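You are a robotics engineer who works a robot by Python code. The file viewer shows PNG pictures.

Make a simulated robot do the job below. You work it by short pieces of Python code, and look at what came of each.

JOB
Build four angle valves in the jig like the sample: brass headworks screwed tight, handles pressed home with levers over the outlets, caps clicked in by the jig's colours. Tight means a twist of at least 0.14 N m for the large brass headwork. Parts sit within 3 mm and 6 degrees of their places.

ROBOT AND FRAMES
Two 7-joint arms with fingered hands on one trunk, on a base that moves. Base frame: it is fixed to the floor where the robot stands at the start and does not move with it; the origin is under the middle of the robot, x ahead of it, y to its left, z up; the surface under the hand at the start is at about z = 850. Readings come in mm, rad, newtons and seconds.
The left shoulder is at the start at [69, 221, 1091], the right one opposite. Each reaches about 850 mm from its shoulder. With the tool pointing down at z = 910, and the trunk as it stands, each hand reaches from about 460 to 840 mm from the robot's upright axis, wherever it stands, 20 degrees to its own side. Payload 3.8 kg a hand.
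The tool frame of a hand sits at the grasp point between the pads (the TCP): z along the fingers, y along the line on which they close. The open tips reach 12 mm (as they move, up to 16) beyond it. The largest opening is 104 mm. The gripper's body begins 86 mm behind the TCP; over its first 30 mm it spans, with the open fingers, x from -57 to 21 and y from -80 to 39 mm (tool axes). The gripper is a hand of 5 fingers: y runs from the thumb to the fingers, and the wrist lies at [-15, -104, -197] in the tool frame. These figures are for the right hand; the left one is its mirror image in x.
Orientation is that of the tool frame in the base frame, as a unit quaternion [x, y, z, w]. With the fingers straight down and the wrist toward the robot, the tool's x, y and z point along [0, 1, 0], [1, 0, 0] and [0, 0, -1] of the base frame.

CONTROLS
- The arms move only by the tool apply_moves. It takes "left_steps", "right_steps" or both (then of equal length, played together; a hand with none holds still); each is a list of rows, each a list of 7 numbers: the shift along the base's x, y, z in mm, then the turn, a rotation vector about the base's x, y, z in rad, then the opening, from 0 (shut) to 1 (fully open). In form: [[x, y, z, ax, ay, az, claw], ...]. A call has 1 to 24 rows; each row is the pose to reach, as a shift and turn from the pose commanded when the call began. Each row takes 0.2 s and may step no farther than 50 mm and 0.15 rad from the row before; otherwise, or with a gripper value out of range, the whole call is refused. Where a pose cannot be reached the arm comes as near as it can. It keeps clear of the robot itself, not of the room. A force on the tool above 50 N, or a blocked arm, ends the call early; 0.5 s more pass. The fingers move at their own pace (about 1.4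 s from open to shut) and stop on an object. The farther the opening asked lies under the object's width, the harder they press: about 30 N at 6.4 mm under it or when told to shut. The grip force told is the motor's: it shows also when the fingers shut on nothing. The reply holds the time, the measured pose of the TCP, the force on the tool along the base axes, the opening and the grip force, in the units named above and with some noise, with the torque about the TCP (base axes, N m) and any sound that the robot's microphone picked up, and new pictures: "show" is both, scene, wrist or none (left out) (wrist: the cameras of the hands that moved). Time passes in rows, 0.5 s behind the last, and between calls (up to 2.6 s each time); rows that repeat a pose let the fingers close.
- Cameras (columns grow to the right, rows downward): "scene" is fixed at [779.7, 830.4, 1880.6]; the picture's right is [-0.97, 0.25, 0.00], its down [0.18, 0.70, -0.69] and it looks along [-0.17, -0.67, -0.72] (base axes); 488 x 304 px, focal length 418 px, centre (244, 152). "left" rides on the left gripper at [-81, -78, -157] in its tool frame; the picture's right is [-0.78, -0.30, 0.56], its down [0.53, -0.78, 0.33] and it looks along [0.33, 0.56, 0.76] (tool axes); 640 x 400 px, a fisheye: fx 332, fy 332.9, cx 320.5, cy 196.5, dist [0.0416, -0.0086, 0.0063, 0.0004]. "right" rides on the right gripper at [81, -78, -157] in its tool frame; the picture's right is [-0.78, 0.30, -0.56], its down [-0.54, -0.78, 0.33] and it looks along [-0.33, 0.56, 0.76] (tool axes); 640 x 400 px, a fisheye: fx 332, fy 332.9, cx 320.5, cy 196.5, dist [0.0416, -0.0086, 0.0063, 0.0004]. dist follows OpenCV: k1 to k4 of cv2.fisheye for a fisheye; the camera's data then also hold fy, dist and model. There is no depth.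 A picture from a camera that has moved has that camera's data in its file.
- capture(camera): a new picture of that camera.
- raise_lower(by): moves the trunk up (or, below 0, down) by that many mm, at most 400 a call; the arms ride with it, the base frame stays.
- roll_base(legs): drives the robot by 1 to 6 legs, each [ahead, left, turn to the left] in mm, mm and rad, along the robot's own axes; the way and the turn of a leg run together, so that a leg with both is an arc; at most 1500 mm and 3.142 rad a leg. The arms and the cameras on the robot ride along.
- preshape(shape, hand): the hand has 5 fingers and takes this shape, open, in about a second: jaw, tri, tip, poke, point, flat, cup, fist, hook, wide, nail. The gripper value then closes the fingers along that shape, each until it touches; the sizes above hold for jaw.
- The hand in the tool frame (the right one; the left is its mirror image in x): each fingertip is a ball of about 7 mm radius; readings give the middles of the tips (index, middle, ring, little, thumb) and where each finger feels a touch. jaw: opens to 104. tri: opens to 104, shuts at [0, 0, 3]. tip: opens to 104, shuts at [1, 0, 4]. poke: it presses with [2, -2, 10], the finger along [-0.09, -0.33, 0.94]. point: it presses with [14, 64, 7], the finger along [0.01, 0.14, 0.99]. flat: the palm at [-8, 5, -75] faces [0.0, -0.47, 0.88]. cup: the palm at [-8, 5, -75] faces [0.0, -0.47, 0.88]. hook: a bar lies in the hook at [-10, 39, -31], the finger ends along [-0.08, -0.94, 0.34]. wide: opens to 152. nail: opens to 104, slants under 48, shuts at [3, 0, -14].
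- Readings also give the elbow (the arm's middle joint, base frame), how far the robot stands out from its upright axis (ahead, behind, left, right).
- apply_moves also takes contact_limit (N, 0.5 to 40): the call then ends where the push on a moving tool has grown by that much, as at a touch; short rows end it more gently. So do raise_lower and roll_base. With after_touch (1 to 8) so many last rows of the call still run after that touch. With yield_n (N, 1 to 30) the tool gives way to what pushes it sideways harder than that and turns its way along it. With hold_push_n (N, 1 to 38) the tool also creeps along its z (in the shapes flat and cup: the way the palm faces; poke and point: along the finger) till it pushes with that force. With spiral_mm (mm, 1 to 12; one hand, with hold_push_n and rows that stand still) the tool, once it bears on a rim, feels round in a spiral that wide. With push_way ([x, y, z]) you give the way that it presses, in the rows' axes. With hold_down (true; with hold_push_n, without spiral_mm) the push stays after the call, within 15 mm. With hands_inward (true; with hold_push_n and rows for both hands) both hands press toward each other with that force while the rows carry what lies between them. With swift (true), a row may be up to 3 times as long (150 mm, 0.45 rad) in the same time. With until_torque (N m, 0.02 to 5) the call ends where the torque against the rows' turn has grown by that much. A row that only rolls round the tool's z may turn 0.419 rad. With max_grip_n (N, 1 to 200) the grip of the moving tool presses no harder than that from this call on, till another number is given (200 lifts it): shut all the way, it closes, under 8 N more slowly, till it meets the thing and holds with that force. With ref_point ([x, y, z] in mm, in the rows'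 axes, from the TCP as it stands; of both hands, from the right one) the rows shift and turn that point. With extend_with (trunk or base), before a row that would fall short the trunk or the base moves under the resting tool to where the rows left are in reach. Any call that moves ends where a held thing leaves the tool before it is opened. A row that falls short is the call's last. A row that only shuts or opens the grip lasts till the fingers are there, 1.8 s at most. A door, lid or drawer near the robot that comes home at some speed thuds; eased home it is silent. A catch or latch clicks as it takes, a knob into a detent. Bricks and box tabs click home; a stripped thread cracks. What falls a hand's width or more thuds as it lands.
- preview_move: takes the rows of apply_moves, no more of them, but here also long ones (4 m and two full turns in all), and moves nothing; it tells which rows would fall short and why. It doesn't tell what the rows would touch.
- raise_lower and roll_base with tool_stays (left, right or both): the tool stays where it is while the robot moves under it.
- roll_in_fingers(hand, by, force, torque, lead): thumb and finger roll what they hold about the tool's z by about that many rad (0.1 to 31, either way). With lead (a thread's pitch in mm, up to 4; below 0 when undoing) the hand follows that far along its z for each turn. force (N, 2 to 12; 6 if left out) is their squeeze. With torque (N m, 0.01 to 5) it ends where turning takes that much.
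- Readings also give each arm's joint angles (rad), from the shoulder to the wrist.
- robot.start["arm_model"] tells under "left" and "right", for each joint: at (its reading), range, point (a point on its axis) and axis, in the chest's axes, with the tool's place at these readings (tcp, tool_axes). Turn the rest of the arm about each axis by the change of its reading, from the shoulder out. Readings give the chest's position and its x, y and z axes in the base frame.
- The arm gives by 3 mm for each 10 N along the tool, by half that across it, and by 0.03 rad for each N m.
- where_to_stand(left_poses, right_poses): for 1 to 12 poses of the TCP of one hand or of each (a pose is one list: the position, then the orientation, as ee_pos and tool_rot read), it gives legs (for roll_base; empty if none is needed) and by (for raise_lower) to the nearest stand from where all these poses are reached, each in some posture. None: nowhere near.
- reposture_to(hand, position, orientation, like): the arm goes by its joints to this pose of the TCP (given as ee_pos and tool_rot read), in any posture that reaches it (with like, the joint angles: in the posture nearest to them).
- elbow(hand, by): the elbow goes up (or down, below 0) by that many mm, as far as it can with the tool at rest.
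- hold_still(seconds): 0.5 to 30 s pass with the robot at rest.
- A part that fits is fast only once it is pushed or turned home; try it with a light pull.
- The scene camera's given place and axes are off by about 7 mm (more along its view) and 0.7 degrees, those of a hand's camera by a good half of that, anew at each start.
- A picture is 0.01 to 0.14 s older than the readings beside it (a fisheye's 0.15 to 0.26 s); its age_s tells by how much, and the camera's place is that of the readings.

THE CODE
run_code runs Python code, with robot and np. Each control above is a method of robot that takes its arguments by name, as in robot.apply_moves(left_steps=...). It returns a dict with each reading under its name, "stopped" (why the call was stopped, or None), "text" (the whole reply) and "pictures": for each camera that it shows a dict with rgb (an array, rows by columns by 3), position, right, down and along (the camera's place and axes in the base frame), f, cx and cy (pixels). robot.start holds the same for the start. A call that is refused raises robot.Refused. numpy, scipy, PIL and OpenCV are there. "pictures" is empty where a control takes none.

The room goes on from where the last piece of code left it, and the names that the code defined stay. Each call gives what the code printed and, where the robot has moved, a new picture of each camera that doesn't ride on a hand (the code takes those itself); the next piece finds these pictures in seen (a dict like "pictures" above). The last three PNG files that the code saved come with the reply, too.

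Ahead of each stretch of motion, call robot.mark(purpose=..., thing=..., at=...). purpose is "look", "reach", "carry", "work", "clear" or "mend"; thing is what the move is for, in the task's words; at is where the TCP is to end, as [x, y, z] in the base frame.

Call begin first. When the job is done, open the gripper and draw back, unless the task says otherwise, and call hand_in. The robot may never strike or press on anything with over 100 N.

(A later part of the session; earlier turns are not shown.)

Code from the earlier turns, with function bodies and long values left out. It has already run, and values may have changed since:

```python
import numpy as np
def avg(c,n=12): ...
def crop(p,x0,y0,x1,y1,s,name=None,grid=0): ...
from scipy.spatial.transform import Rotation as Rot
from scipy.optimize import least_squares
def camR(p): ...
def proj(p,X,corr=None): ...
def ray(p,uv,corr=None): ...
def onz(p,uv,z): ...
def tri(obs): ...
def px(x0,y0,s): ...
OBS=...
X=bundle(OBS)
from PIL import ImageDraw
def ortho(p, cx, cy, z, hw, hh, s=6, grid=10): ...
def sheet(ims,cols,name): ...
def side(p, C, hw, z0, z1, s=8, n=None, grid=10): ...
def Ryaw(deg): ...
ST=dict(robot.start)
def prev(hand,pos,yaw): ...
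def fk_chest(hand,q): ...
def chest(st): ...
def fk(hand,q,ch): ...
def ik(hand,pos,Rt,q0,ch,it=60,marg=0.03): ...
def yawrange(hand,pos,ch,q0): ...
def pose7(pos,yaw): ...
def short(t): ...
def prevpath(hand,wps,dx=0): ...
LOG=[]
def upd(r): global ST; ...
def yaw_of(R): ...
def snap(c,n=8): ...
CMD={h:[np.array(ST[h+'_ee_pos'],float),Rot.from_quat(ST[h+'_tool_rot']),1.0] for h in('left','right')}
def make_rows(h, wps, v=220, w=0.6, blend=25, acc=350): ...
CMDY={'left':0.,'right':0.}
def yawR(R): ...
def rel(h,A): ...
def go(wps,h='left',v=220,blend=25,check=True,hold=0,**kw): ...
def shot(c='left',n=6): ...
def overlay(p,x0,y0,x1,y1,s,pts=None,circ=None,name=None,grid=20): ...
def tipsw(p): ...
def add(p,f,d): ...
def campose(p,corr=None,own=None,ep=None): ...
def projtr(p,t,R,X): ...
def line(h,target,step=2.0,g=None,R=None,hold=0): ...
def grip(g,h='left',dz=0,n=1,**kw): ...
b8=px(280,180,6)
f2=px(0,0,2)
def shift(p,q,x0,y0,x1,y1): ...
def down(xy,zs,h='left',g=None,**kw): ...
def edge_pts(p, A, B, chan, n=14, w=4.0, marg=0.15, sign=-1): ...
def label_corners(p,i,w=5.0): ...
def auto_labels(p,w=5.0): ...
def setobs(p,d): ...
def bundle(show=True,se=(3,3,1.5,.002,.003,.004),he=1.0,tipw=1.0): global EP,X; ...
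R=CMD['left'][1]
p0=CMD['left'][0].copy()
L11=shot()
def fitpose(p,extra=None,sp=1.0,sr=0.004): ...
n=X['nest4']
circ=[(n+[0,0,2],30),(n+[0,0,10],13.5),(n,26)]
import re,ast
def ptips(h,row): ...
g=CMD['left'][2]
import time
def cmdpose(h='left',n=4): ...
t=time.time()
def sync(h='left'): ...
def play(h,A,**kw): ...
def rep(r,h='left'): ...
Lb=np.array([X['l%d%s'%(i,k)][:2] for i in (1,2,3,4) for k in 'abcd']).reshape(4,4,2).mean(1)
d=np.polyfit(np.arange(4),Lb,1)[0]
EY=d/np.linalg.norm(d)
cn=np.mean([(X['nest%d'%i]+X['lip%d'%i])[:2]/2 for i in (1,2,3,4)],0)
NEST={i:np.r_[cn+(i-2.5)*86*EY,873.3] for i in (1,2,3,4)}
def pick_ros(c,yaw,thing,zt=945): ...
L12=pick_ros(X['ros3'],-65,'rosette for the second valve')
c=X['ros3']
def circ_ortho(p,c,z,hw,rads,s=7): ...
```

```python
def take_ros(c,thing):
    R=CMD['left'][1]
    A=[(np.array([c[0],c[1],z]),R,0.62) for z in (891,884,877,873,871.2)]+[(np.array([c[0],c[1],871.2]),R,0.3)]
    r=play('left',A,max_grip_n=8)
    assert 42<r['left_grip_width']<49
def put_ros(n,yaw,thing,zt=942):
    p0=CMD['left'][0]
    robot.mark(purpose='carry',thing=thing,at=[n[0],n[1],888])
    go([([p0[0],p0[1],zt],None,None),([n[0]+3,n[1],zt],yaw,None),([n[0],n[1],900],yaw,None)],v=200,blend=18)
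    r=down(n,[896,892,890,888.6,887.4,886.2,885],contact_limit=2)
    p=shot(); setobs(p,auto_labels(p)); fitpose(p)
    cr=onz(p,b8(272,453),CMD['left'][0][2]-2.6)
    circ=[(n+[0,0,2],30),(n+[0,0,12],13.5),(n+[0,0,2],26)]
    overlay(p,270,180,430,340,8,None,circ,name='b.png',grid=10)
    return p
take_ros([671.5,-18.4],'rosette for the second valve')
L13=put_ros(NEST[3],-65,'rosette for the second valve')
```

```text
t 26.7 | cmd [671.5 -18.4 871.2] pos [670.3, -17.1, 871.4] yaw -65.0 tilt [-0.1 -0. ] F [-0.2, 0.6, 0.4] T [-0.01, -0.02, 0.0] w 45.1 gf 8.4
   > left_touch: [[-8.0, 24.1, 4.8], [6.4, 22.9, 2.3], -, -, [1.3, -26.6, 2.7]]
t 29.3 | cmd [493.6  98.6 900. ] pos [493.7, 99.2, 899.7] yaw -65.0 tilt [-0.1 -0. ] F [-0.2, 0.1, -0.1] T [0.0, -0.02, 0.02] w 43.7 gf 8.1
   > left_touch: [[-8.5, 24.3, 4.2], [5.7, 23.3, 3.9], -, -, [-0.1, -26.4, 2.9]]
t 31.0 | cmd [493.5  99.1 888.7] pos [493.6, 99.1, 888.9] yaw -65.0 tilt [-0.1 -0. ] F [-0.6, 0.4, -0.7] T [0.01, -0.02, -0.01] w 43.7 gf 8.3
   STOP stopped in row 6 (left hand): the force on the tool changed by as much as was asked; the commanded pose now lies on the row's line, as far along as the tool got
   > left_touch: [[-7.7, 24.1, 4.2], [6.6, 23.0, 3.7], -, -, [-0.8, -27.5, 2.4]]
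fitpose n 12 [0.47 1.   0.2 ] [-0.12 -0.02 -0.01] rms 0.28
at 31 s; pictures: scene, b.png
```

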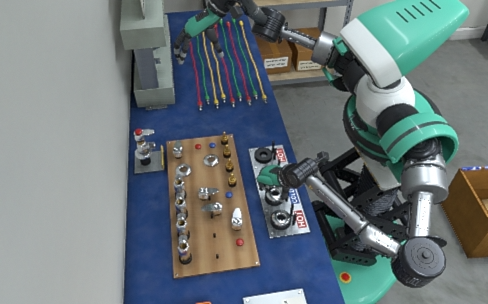

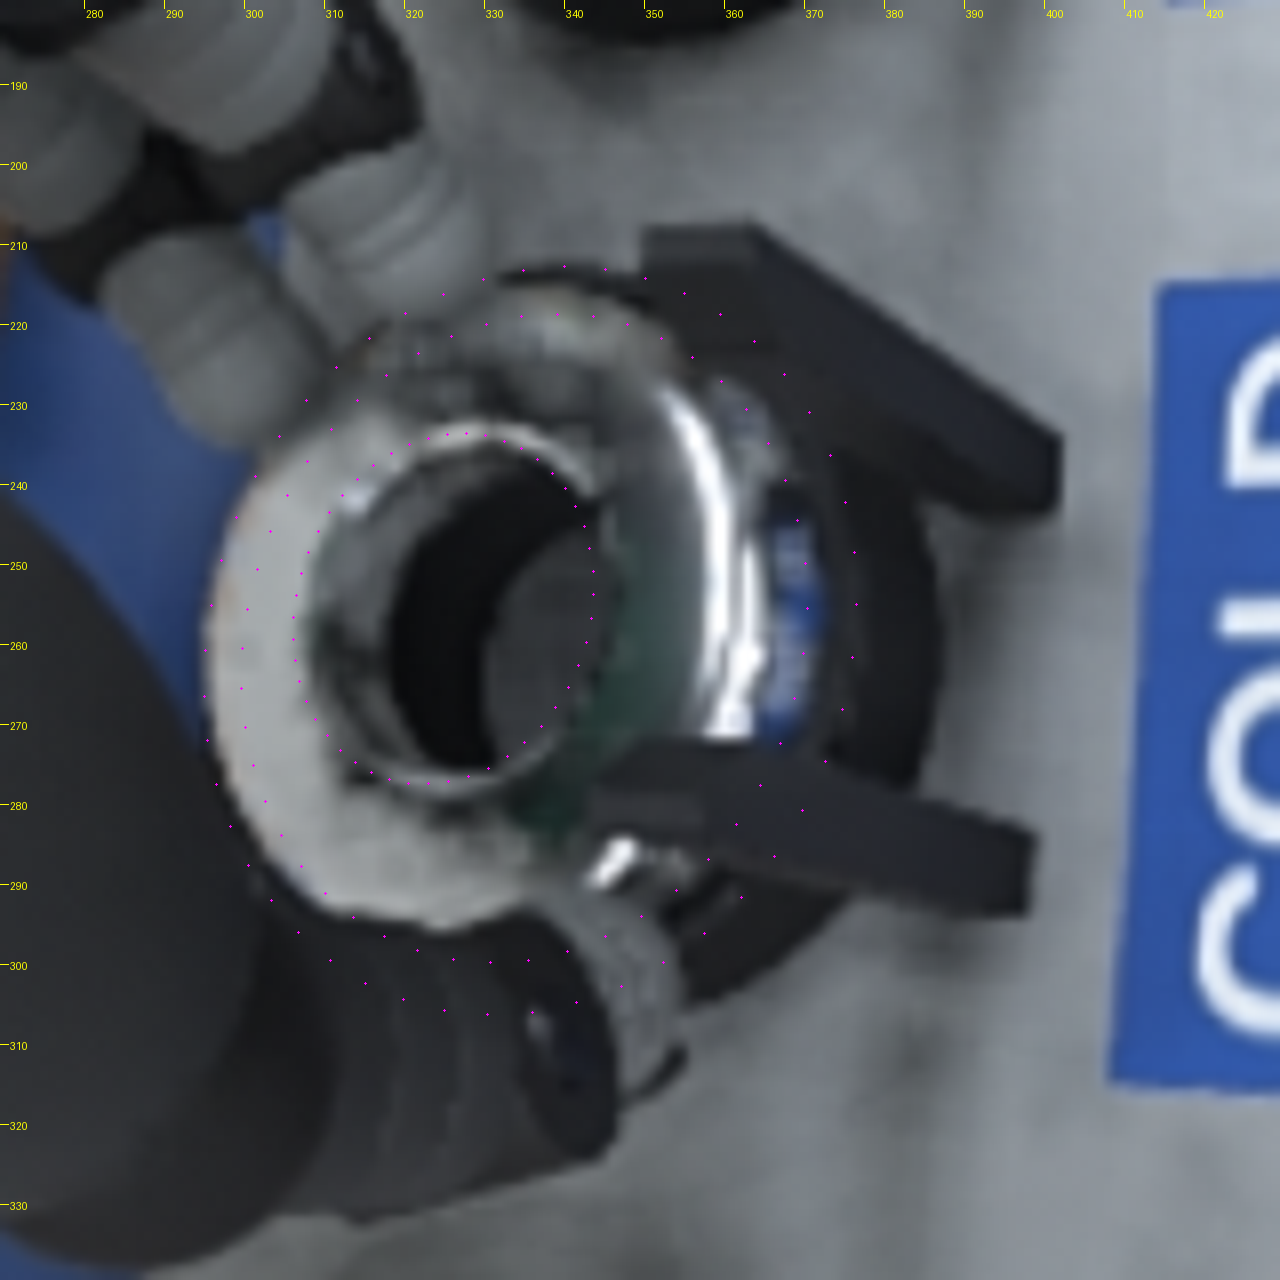

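```python
def finish_ros(p,uv,n,thing):
    cr=onz(p,uv,n[2]+12); d=np.r_[(n-cr)[:2],0]; print('corr',d); assert np.linalg.norm(d)<3
    p0=CMD['left'][0].copy(); R=CMD['left'][1]
    robot.mark(purpose='carry',thing=thing,at=list(p0+d))
    if np.linalg.norm(d)>0.5: play('left',[(p0+d+[0,0,0.2],R,0.3),(p0+d+[0,0,-0.8],R,0.3)])
    p0=CMD['left'][0].copy()
    robot.mark(purpose='clear',thing=thing,at=list(p0+[0,0,45]))
    play('left',[(p0,R,0.6),(p0+[0,0,3],R,0.6),(p0+[0,0,12],R,0.6),(p0+[1,0,26],R,0.6),(p0+[3,0,39],R,0.6),(p0+[5,0,46],R,0.6)])
    q=shot(); setobs(q,auto_labels(q)); fitpose(q)
    overlay(q,290,190,440,340,6,None,[(n+[0,0,2],30),(n+[0,0,10],13.5),(n,26)],name='a.png',grid=10)
    return q
z10=px(270,180,8)
L14=finish_ros(L13,z10(458,607),NEST[3],'rosette for the second valve')
L15=pick_ros(X['ros2'],-48,'rosette for the third valve')
sheet([circ_ortho(L15,X['ros2'],868,50,[13.5])],1,'b.png'); overlay(L15,0,0,640,400,2,X,name='c.png')
```

```text
corr [ 1.77 -0.13  0.  ]
t 31.7 | cmd [495.3  98.9 887.9] pos [494.9, 100.2, 888.8] yaw -65.0 tilt [-0.1 -0. ] F [-0.3, 1.0, 1.2] T [-0.03, 0.01, 0.01] w 44.0 gf 7.8
   > left_touch: [[-7.6, 22.1, 3.2], [6.6, 24.0, 6.1], -, -, [1.3, -26.6, 3.4]]
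t 34.2 | cmd [500.3  98.9 933.9] pos [500.6, 98.8, 932.9] yaw -65.0 tilt [-0.1 -0. ] F [-0.6, -0.5, -0.3] T [0.02, 0.02, 0.0] w 61.5 gf 0.0
fitpose n 14 [ 0.55  0.6  -0.1 ] [ 0.12 -0.08  0.04] rms 0.23
t 37.0 | cmd [746.1 -74.2 895. ] pos [747.2, -74.6, 895.7] yaw -48.2 tilt [0.1 0.1] F [0.5, 0.0, 0.3] T [0.0, -0.04, -0.06] w 62.3 gf 0.1
at 37 s; pictures: scene, a.png, b.png, c.png
```

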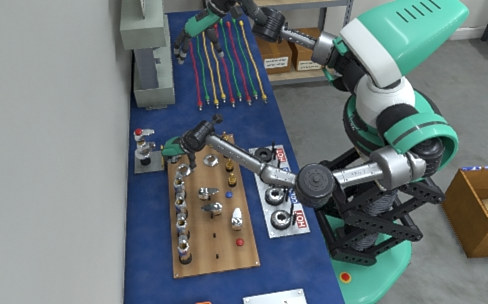

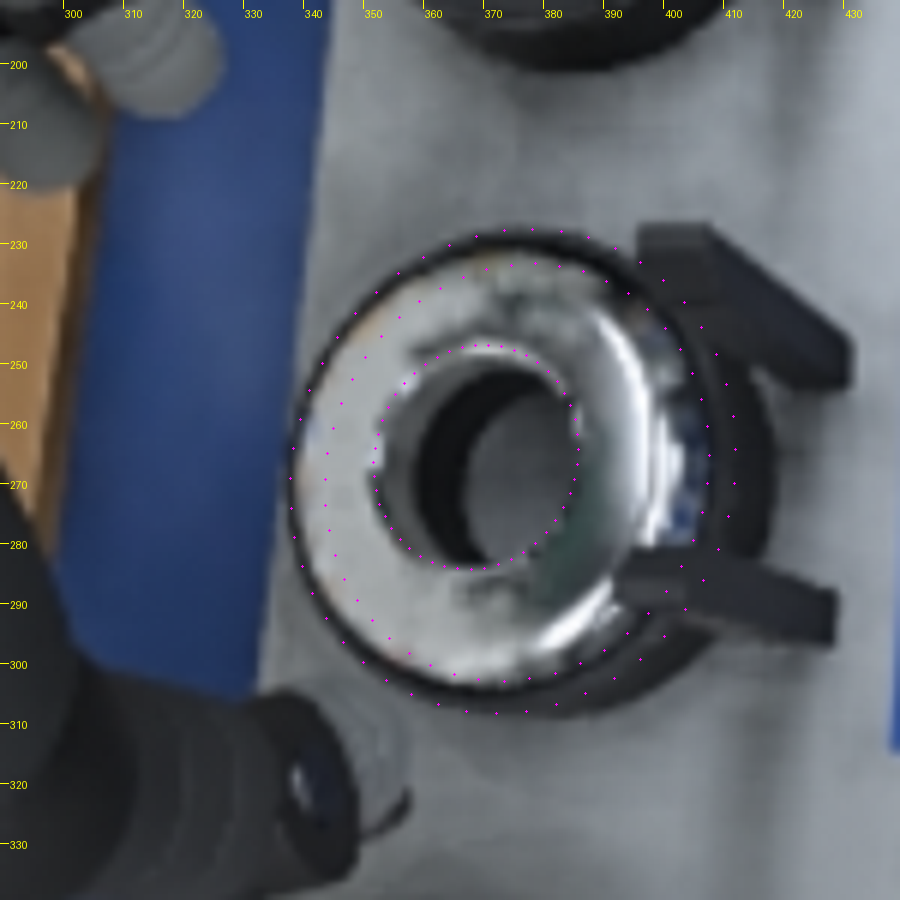

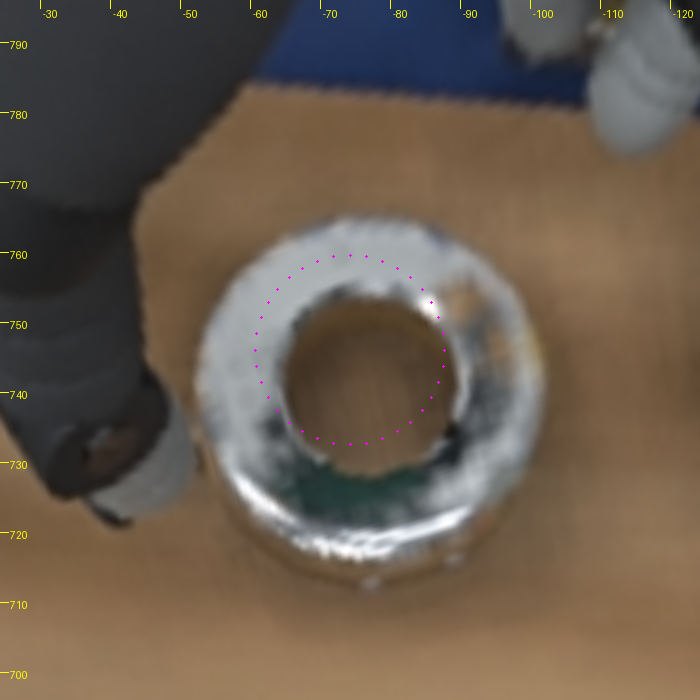

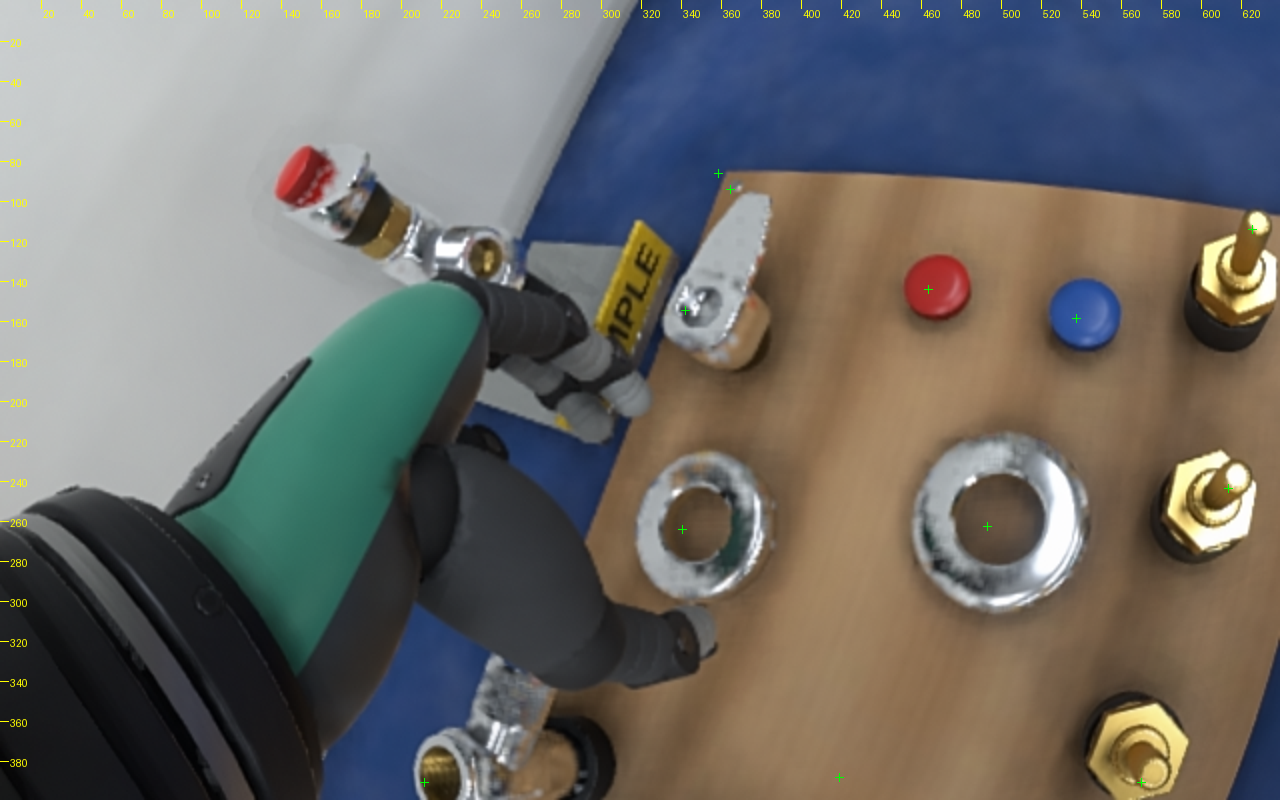

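```python
L16=shot(); print(L16['position'],L15['position'],L16['age_s'])
print(shift(L15,L16,300,200,560,320))
print(LOG[-1]); print(LOG[-2])
sheet([circ_ortho(L16,X['ros2'],868,50,[13.5])],1,'b.png')
```

```text
[ 632.7  -72.8 1051.3] [ 632.7  -72.8 1051.3] 0.189
[-0. -0.]
time: 37.0
left_ee_pos: [747.2, -74.6, 895.7]
left_tool_rot: [0.934, 0.357, 0.001, -0.001]
left_ft_force: [0.5, 0.0, 0.3]
left_wrist_torque: [0.0, -0.04, -0.06]
left_grip_width: 62.3
left_grasp_force: 0.1
left_shape: tri
left_fingertips: [[-7.7, 39.1, 4.4], [9.4, 39.0, 4.6], [24.6, -6.8, -56.1], [35.8, -7.9, -62.2], [1.0, -40.0, 2.9]]
left_joint angles: [1.609, 0.112, -1.253, 0.956, 1.288, -1.07, -0.051]
left_elbow: [441.9, 224.5, 1057.1]
right_ee_pos: [643.1, -192.3, 1198.3]
right_tool_rot: [0.706, 0.708, -0.001, -0.001]
right_ft_force: [0.6, -0.8, -0.1]
right_wrist_torque: [-0.01, 0.06, 0.02]
right_grip_width: 103.5
right_grasp_force: 0.0
right_shape: jaw
right_fingertips: [[6.2, 57.4, 3.3], [-11.4, 59.7, 3.8], [-28.1, 58.8, 0.5], [-43.4, 57.0, -18.5], [-0.1, -60.0, 1.9]]
right_joint angles: [1.974, 0.648, -0.906, 1.499, -1.97, 1.902, -2.477]
right_elbow: [386.7, -378.6, 1158.0]
left joints allow a turn about the tool's z of: [0.524, -1.571]
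trunk travel left (down, up): [-177.0, 279.0]
robot x, y, heading: [81.5, 0.7, 0.002]
stands out: [728.0, 361.0, 303.0, 459.0]
chest position: [108.4, -0.2, 1101.2]
chest axes: [[0.9792, 0.0, -0.2031], [0.0001, 1.0, 0.0002], [0.2031, -0.0002, 0.9792]]
time: 34.2
left_ee_pos: [500.6, 98.8, 932.9]
left_tool_rot: [0.976, 0.216, -0.001, 0.0]
left_ft_force: [-0.6, -0.5, -0.3]
left_wrist_torque: [0.02, 0.02, 0.0]
left_grip_width: 61.5
left_grasp_force: 0.0
left_shape: tri
left_fingertips: [[-8.0, 38.1, 3.8], [9.4, 39.0, 4.6], [24.6, -6.8, -56.1], [35.8, -7.9, -62.2], [1.0, -40.0, 2.9]]
left_joint angles: [1.403, 1.098, -1.051, 2.239, 1.581, -1.176, -0.042]
left_elbow: [300.3, 468.4, 1050.9]
right_ee_pos: [643.0, -192.1, 1198.3]
right_tool_rot: [0.706, 0.708, -0.001, -0.001]
right_ft_force: [-0.3, -0.8, 0.2]
right_wrist_torque: [-0.01, 0.02, 0.0]
right_grip_width: 103.5
right_grasp_force: 0.1
right_shape: jaw
right_fingertips: [[6.2, 57.4, 3.3], [-11.4, 59.7, 3.8], [-28.1, 58.8, 0.5], [-43.4, 57.0, -18.5], [-0.1, -60.0, 1.9]]
right_joint angles: [1.972, 0.648, -0.908, 1.499, -1.97, 1.902, -2.477]
right_elbow: [386.7, -378.6, 1158.0]
left joints allow a turn about the tool's z of: [3.142, -3.316]
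trunk travel left (down, up): [-177.0, 279.0]
robot x, y, heading: [81.5, 0.7, 0.002]
stands out: [640.0, 361.0, 542.0, 459.0]
chest position: [108.2, 0.0, 1101.3]
chest axes: [[0.9792, 0.0, -0.2028], [0.0, 1.0, 0.0], [0.2028, 0.0, 0.9792]]
at 37 s; pictures: b.png
```

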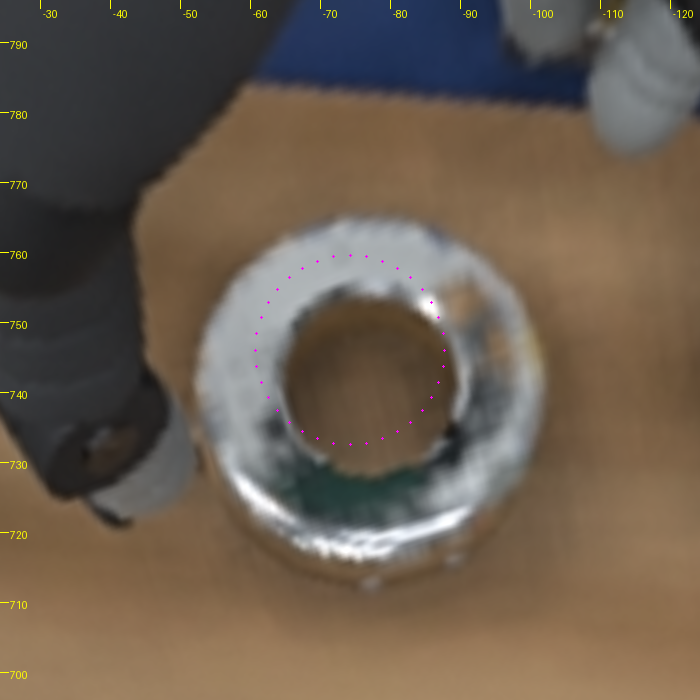

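```python
ex=dict(capR1=(937,286),capB1=(1085,314),ros1=(998,519),ros2=(697,524),hd1=(703,305),hw1=(1256,222),hw2=(1234,477),hw3=(1155,773),bore1=(438,777),bs1=(739,188),bc1=(724,171))
fitpose(L15,[(X[n],f2(*uv)) for n,uv in ex.items()],sp=6,sr=0.02)
t,R=campose(L15); t0,R0_=campose(L15,None,np.zeros(6))
Xt=L15['tcp']; print('tcp shift',t+R@R0_.T@(Xt-t0)-Xt)
print({n:(proj(L15,X[n])-f2(*uv)).round(1).tolist() for n,uv in ex.items()})
print(fk('left',ST['left_joint angles'],chest(ST))[0])
```

```text
fitpose n 11 [0.69 2.74 1.96] [ 0.06 -0.46 -0.09] rms 1.00
tcp shift [1.97 2.73 2.91]
{'capR1': [0.4, -0.2], 'capB1': [-0.3, -0.8], 'ros1': [-0.2, 0.0], 'ros2': [-1.0, 0.4], 'hd1': [-2.9, 1.0], 'hw1': [0.6, 0.4], 'hw2': [1.4, 0.1], 'hw3': [-0.5, -2.1], 'bore1': [0.1, -0.0], 'bs1': [0.0, -0.1], 'bc1': [1.8, 0.3]}
[745.35 -74.42 894.44]
at 37 s; pictures: none, as the robot has not moved
```

```python
c=X['ros2']
robot.mark(purpose='reach',thing='rosette for the third valve',at=[c[0],c[1],871])
r=down([745.5,-74.8],[891,886,881,876,873,871.4],contact_limit=2)
L16=shot(); sheet([circ_ortho(L16,X['ros2'],868,50,[13.5])],1,'b.png'); overlay(L16,0,0,640,400,2,X,name='c.png')
```

```text
t 39.1 | cmd [745.5 -74.8 871.4] pos [745.9, -75.6, 871.1] yaw -48.2 tilt [0.1 0.1] F [-0.6, -0.6, 0.7] T [-0.01, -0.02, -0.02] w 62.3 gf 0.0
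at 39 s; pictures: scene, b.png, c.png
```

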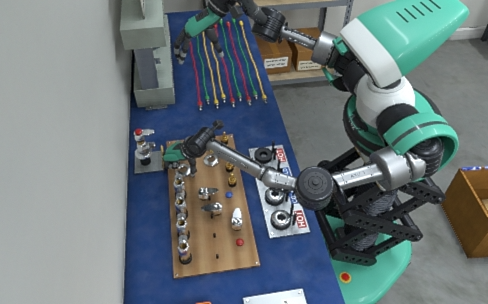

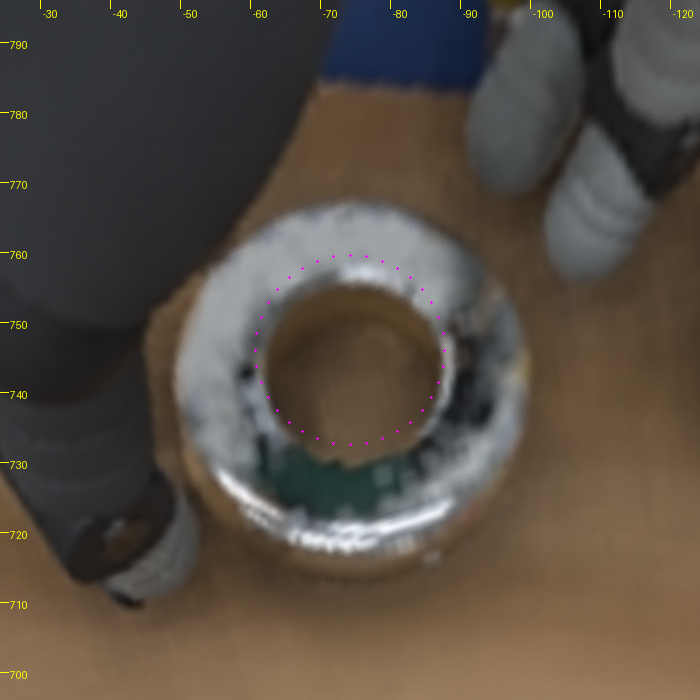

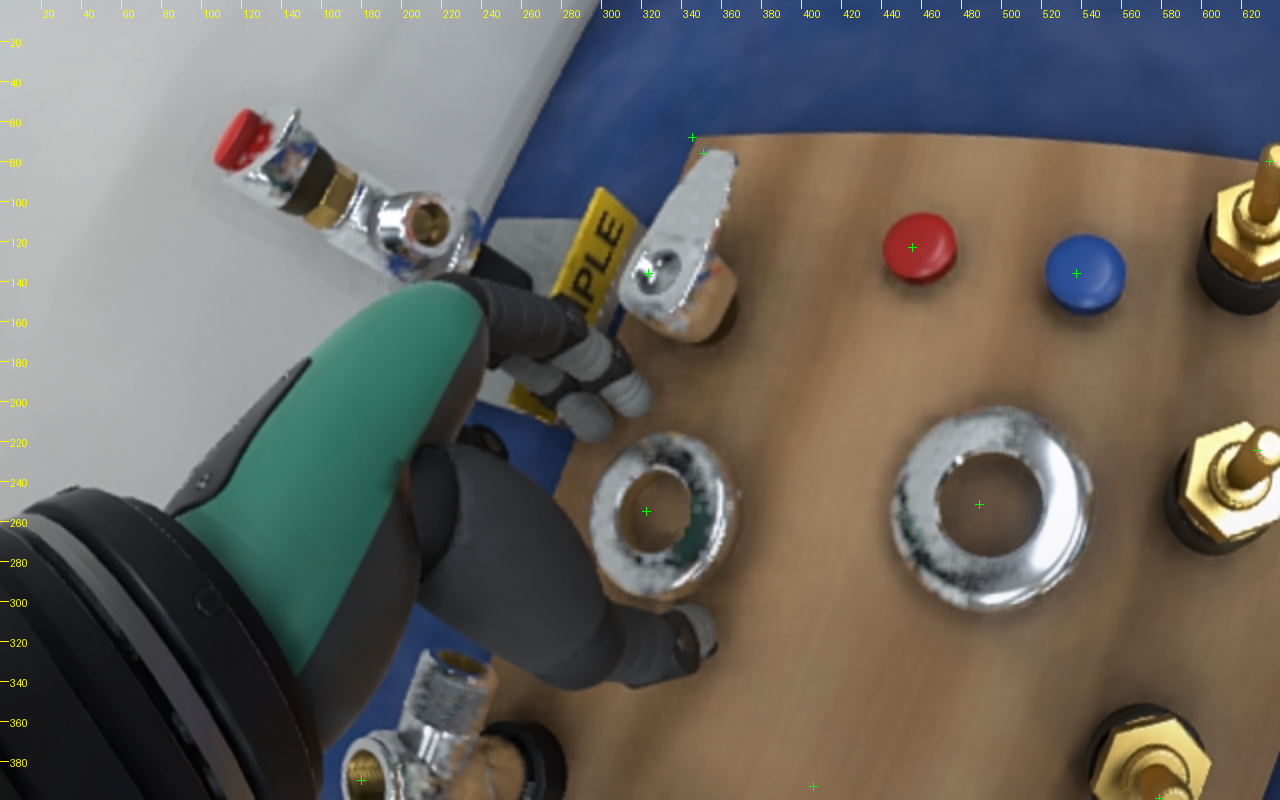

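```python
r=grip(0.3,max_grip_n=8); assert 42<r['left_grip_width']<49
def put_ros(n,yaw,thing,zt=942,off=(0.8,0)):
    p0=CMD['left'][0]; m=n+np.r_[off,0]
    robot.mark(purpose='carry',thing=thing,at=[m[0],m[1],888])
    go([([p0[0],p0[1],zt],None,None),([m[0]+3,m[1],zt],yaw,None),([m[0],m[1],900],yaw,None)],v=200,blend=18)
    r=down(m,[896,892,890,888.6,887.4,886.2,885],contact_limit=2)
    p=shot(); setobs(p,auto_labels(p)); fitpose(p)
    circ=[(n+[0,0,2],30),(n+[0,0,12],13.5),(n+[0,0,2],26)]
    overlay(p,270,180,430,340,8,None,circ,name='b.png',grid=10)
    return p
L17=put_ros(NEST[2],-65,'rosette for the third valve')
overlay(L16,90,40,270,160,8,None,name='a.png',grid=10)
```

```text
t 41.1 | cmd [745.5 -74.8 871.4] pos [745.9, -75.1, 871.9] yaw -48.2 tilt [0.1 0.1] F [0.2, -0.07, 0.86] T [0.02, 0.04, -0.01] w 45.7 gf 8.2
   > left_touch: [[-6.9, 25.7, 4.0], [7.8, 25.2, 4.5], -, -, [-1.3, -25.5, 4.2]]
t 44.1 | cmd [487.7  12.9 900. ] pos [487.3, 13.4, 900.9] yaw -65.2 tilt [-0.1  0.3] F [-0.2, -0.7, 0.0] T [0.0, 0.03, -0.01] w 37.4 gf 7.9
   > left_touch: [[-8.5, 20.2, 4.9], [8.3, 21.2, 4.0], -, -, [-0.9, -27.6, 12.0]]
t 45.2 | cmd [488.   12.8 894.6] pos [487.9, 12.1, 894.4] yaw -65.0 tilt [-0.2  0.2] F [-0.6, 0.7, -0.2] T [-0.03, -0.02, -0.02] w 35.0 gf 8.4
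   STOP stopped in row 3 (left hand): the force on the tool changed by as much as was asked; the commanded pose now lies on the row's line, as far along as the tool got
   > left_touch: [[-7.7, 22.1, 5.2], [7.1, 21.1, 5.4], -, -, [-0.7, -28.2, 12.1]]
fitpose n 8 [ 0.39  0.38 -1.  ] [ 0.05 -0.01  0.  ] rms 0.40
at 45 s; pictures: scene, b.png, a.png
```

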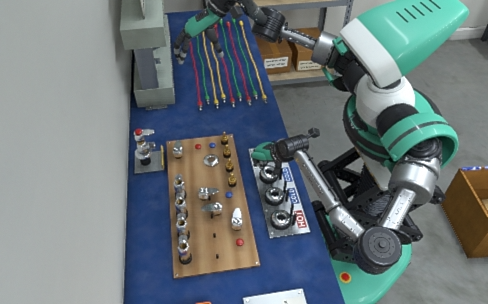

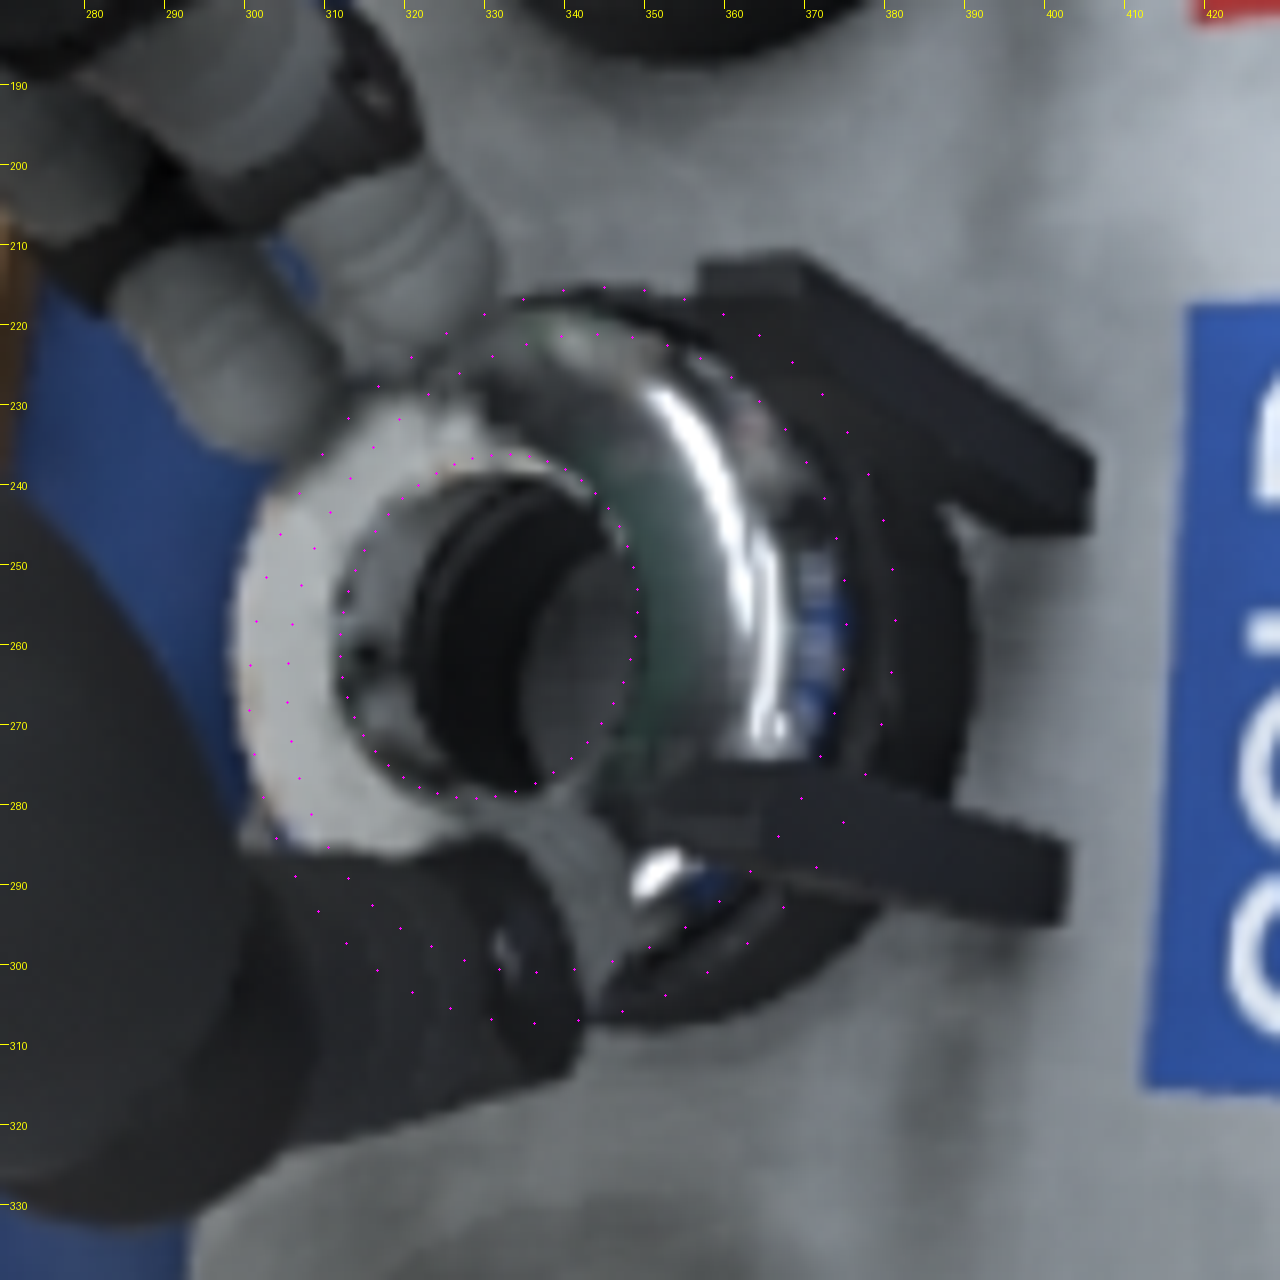

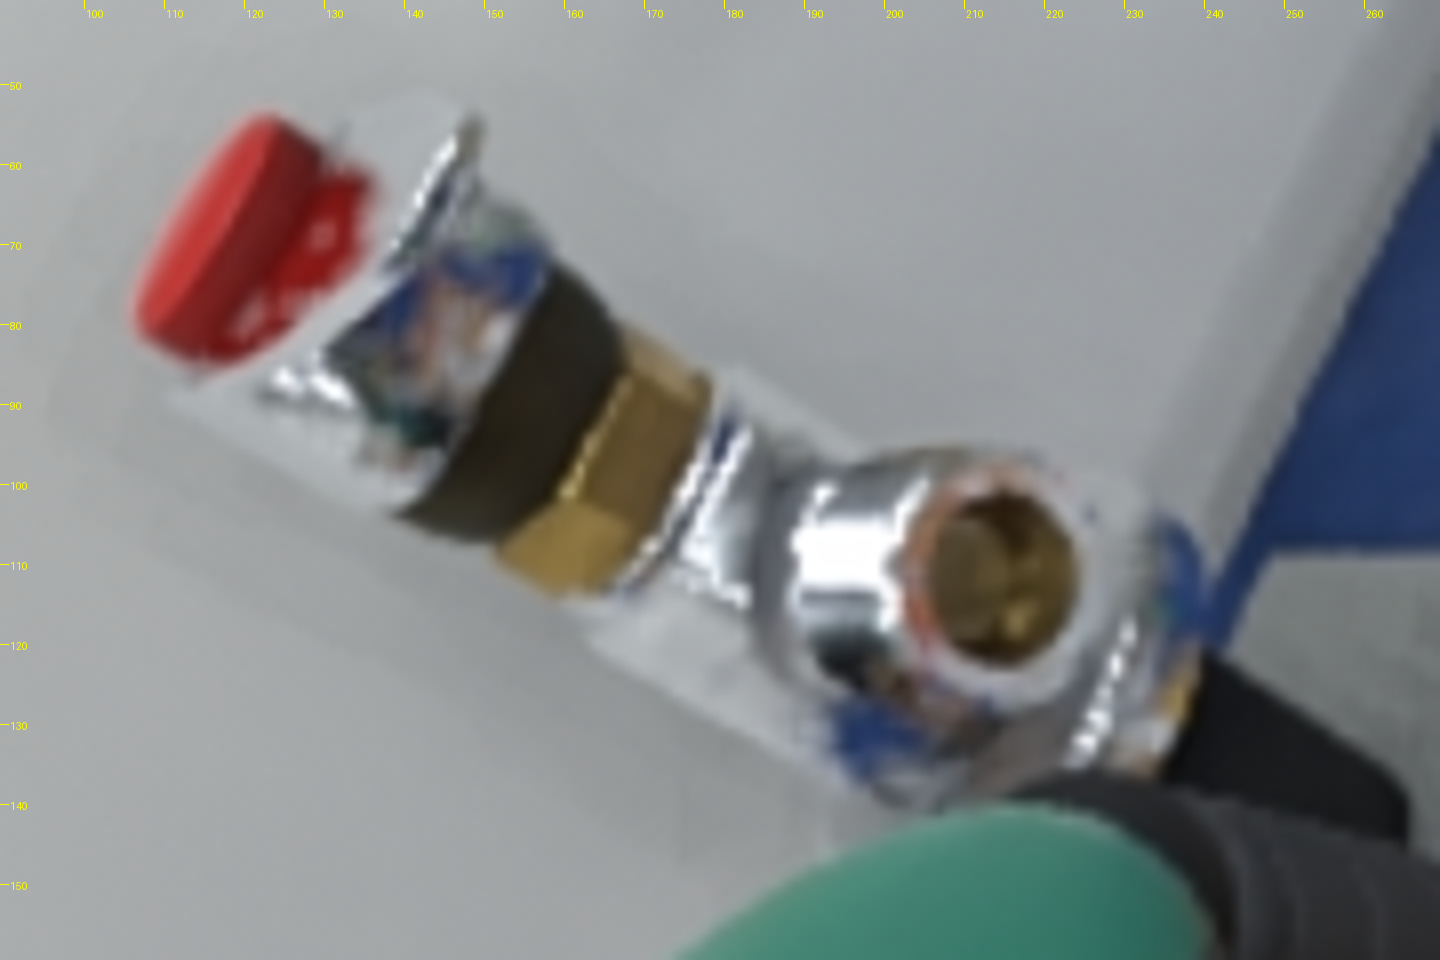

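```python
p0=CMD['left'][0].copy(); R=CMD['left'][1]; n=NEST[2]; d=np.array([0.8,1.0,0])
robot.mark(purpose='carry',thing='rosette for the third valve',at=list(p0+d))
play('left',[(p0+d,R,0.3),(p0+d,R,0.36),(p0+d,R,0.42),(p0+d,R,0.48),(p0+d,R,0.54),(p0+d,R,0.6)])
p0=CMD['left'][0].copy()
robot.mark(purpose='clear',thing='rosette for the third valve',at=list(p0+[0,0,40]))
play('left',[(p0+[0,0,3],R,0.6),(p0+[0,0,11],R,0.6),(p0+[1,0,22],R,0.6),(p0+[3,0,33],R,0.6),(p0+[5,0,39],R,0.6)])
L18=q=shot(); setobs(q,auto_labels(q)); fitpose(q)
overlay(q,290,190,440,340,7,None,[(n+[0,0,2],30),(n+[0,0,10],13.5),(n,26)],name='a.png',grid=10)
```

```text
t 47.5 | cmd [488.8  13.8 894.6] pos [487.3, 13.8, 893.3] yaw -65.0 tilt [-0.2  0.2] F [0.05, -0.34, 0.19] T [-0.01, -0.01, -0.01] w 61.7 gf 0.1
t 49.0 | cmd [493.8  13.8 933.6] pos [493.7, 13.9, 931.6] yaw -65.2 tilt [-0.2  0.3] F [-0.1, 0.0, 0.0] T [0.01, 0.01, -0.01] w 62.1 gf 0.0
fitpose n 10 [0.44 0.22 0.45] [ 0.08 -0.08  0.06] rms 0.40
at 49 s; pictures: scene, a.png
```

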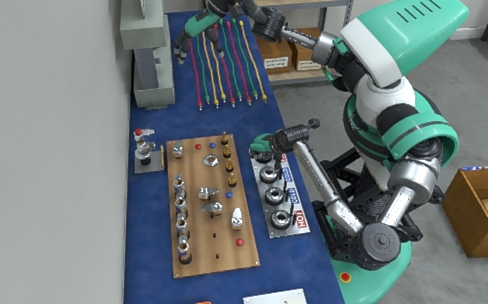

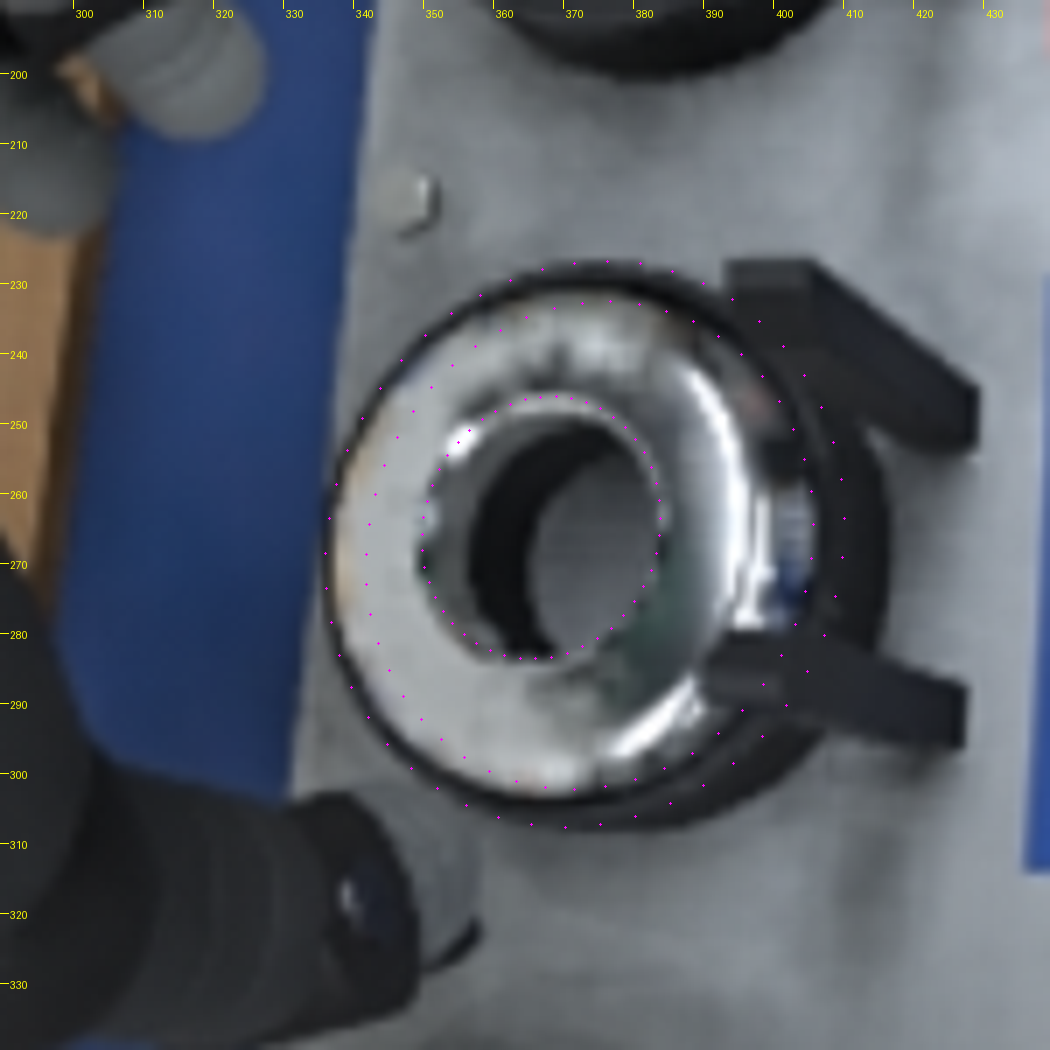

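```python
c=X['ros1']-[0.8,0.3,0]
L19=pick_ros(c,-65,'rosette for the right valve')
r=down(c,[890,885,880,876,873,871.5,870,868.5,867],contact_limit=2)
L20=shot(); sheet([circ_ortho(L20,X['ros1'],868,50,[13.5])],1,'b.png'); overlay(L20,0,0,640,400,2,X,name='c.png')
```

```text
t 51.7 | cmd [650.5 -96.3 895. ] pos [649.8, -95.6, 894.5] yaw -65.2 tilt [-0.1  0.3] F [0.1, 0.3, -0.6] T [0.01, -0.02, 0.01] w 64.7 gf 0.0
t 54.0 | cmd [650.3 -96.3 870.9] pos [650.5, -96.6, 870.8] yaw -65.2 tilt [-0.1  0.1] F [0.9, -0.2, 0.1] T [0.0, -0.01, 0.0] w 64.7 gf 0.0
   STOP stopped in row 9 (left hand): the force on the tool changed by as much as was asked; the commanded pose now lies on the row's line, as far along as the tool got
at 54 s; pictures: scene, b.png, c.png
```

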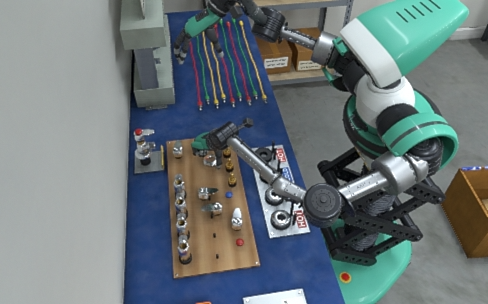

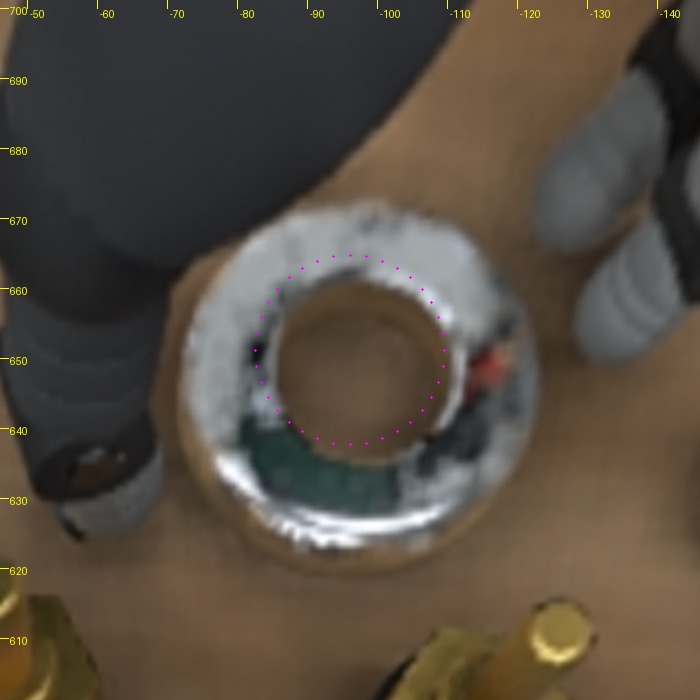

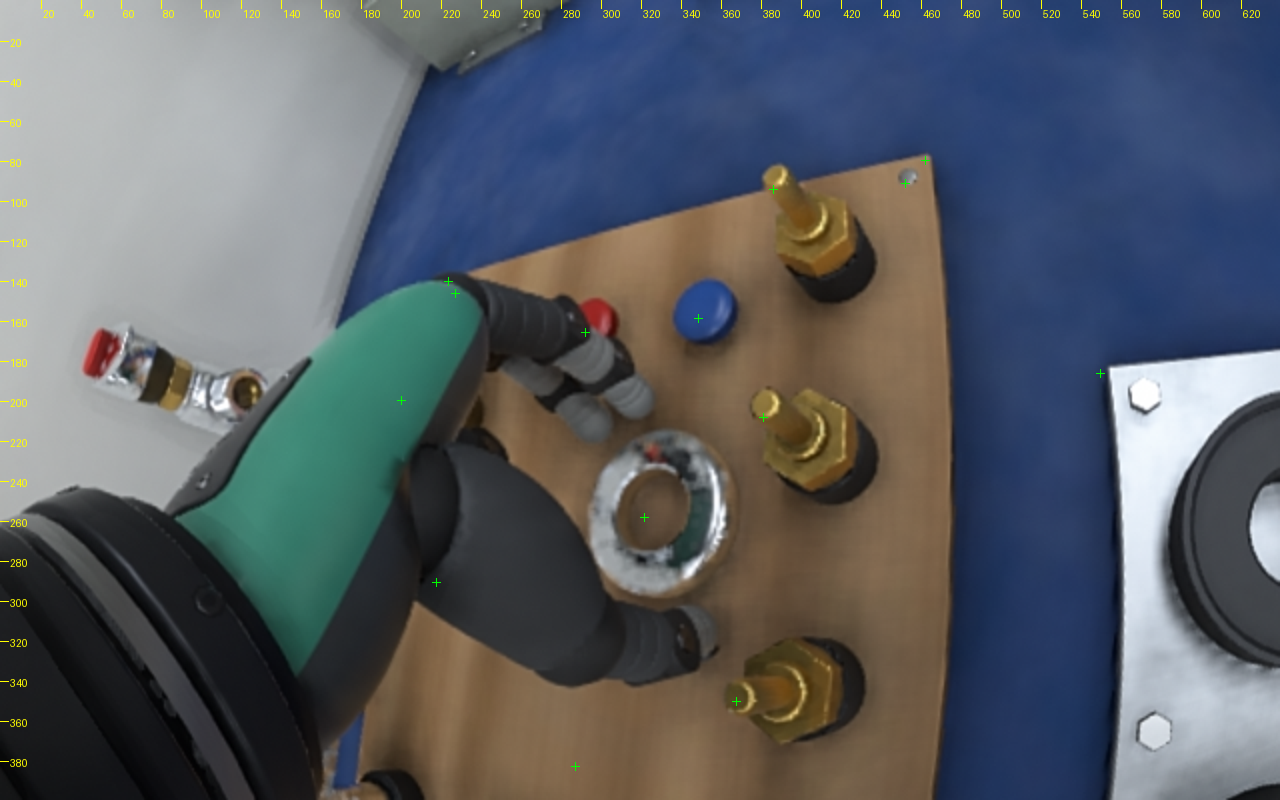

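```python
r=grip(0.3,dz=-0.7,max_grip_n=7); assert 42<r['left_grip_width']<49
L21=put_ros(NEST[1],-65,'rosette for the right valve',off=(1.0,0))
```

```text
t 55.4 | cmd [650.3 -96.3 870.2] pos [650.0, -96.5, 870.5] yaw -65.2 tilt [-0.   0.2] F [-0.7, -0.1, 1.6] T [-0.06, -0.03, -0.01] w 44.3 gf 7.1
   > left_touch: [[-8.0, 26.3, 7.7], [7.2, 24.3, 4.8], -, -, [-0.3, -26.0, 3.3]]
t 57.8 | cmd [481.2 -72.9 900. ] pos [482.8, -72.2, 900.2] yaw -65.2 tilt [-0.   0.2] F [-0.2, -0.4, -1.1] T [0.02, 0.0, 0.0] w 44.2 gf 6.8
   > left_touch: [[-7.7, 24.9, 3.7], [6.8, 24.0, 4.9], -, -, [0.1, -26.8, 2.8]]
t 59.5 | cmd [481.5 -72.7 888.9] pos [481.5, -73.4, 888.3] yaw -65.2 tilt [-0.2  0.2] F [1.0, 0.0, -0.5] T [0.01, 0.0, -0.03] w 44.3 gf 7.5
   STOP stopped in row 6 (left hand): the force on the tool changed by as much as was asked; the commanded pose now lies on the row's line, as far along as the tool got
   > left_touch: [[-6.9, 24.2, 3.4], [6.6, 24.0, 4.1], -, -, [-0.6, -26.1, 2.8]]
fitpose n 4 [ 1.43 -0.11 -0.86] [-0.03 -0.21  0.05] rms 0.45
at 60 s; pictures: scene, b.png
```

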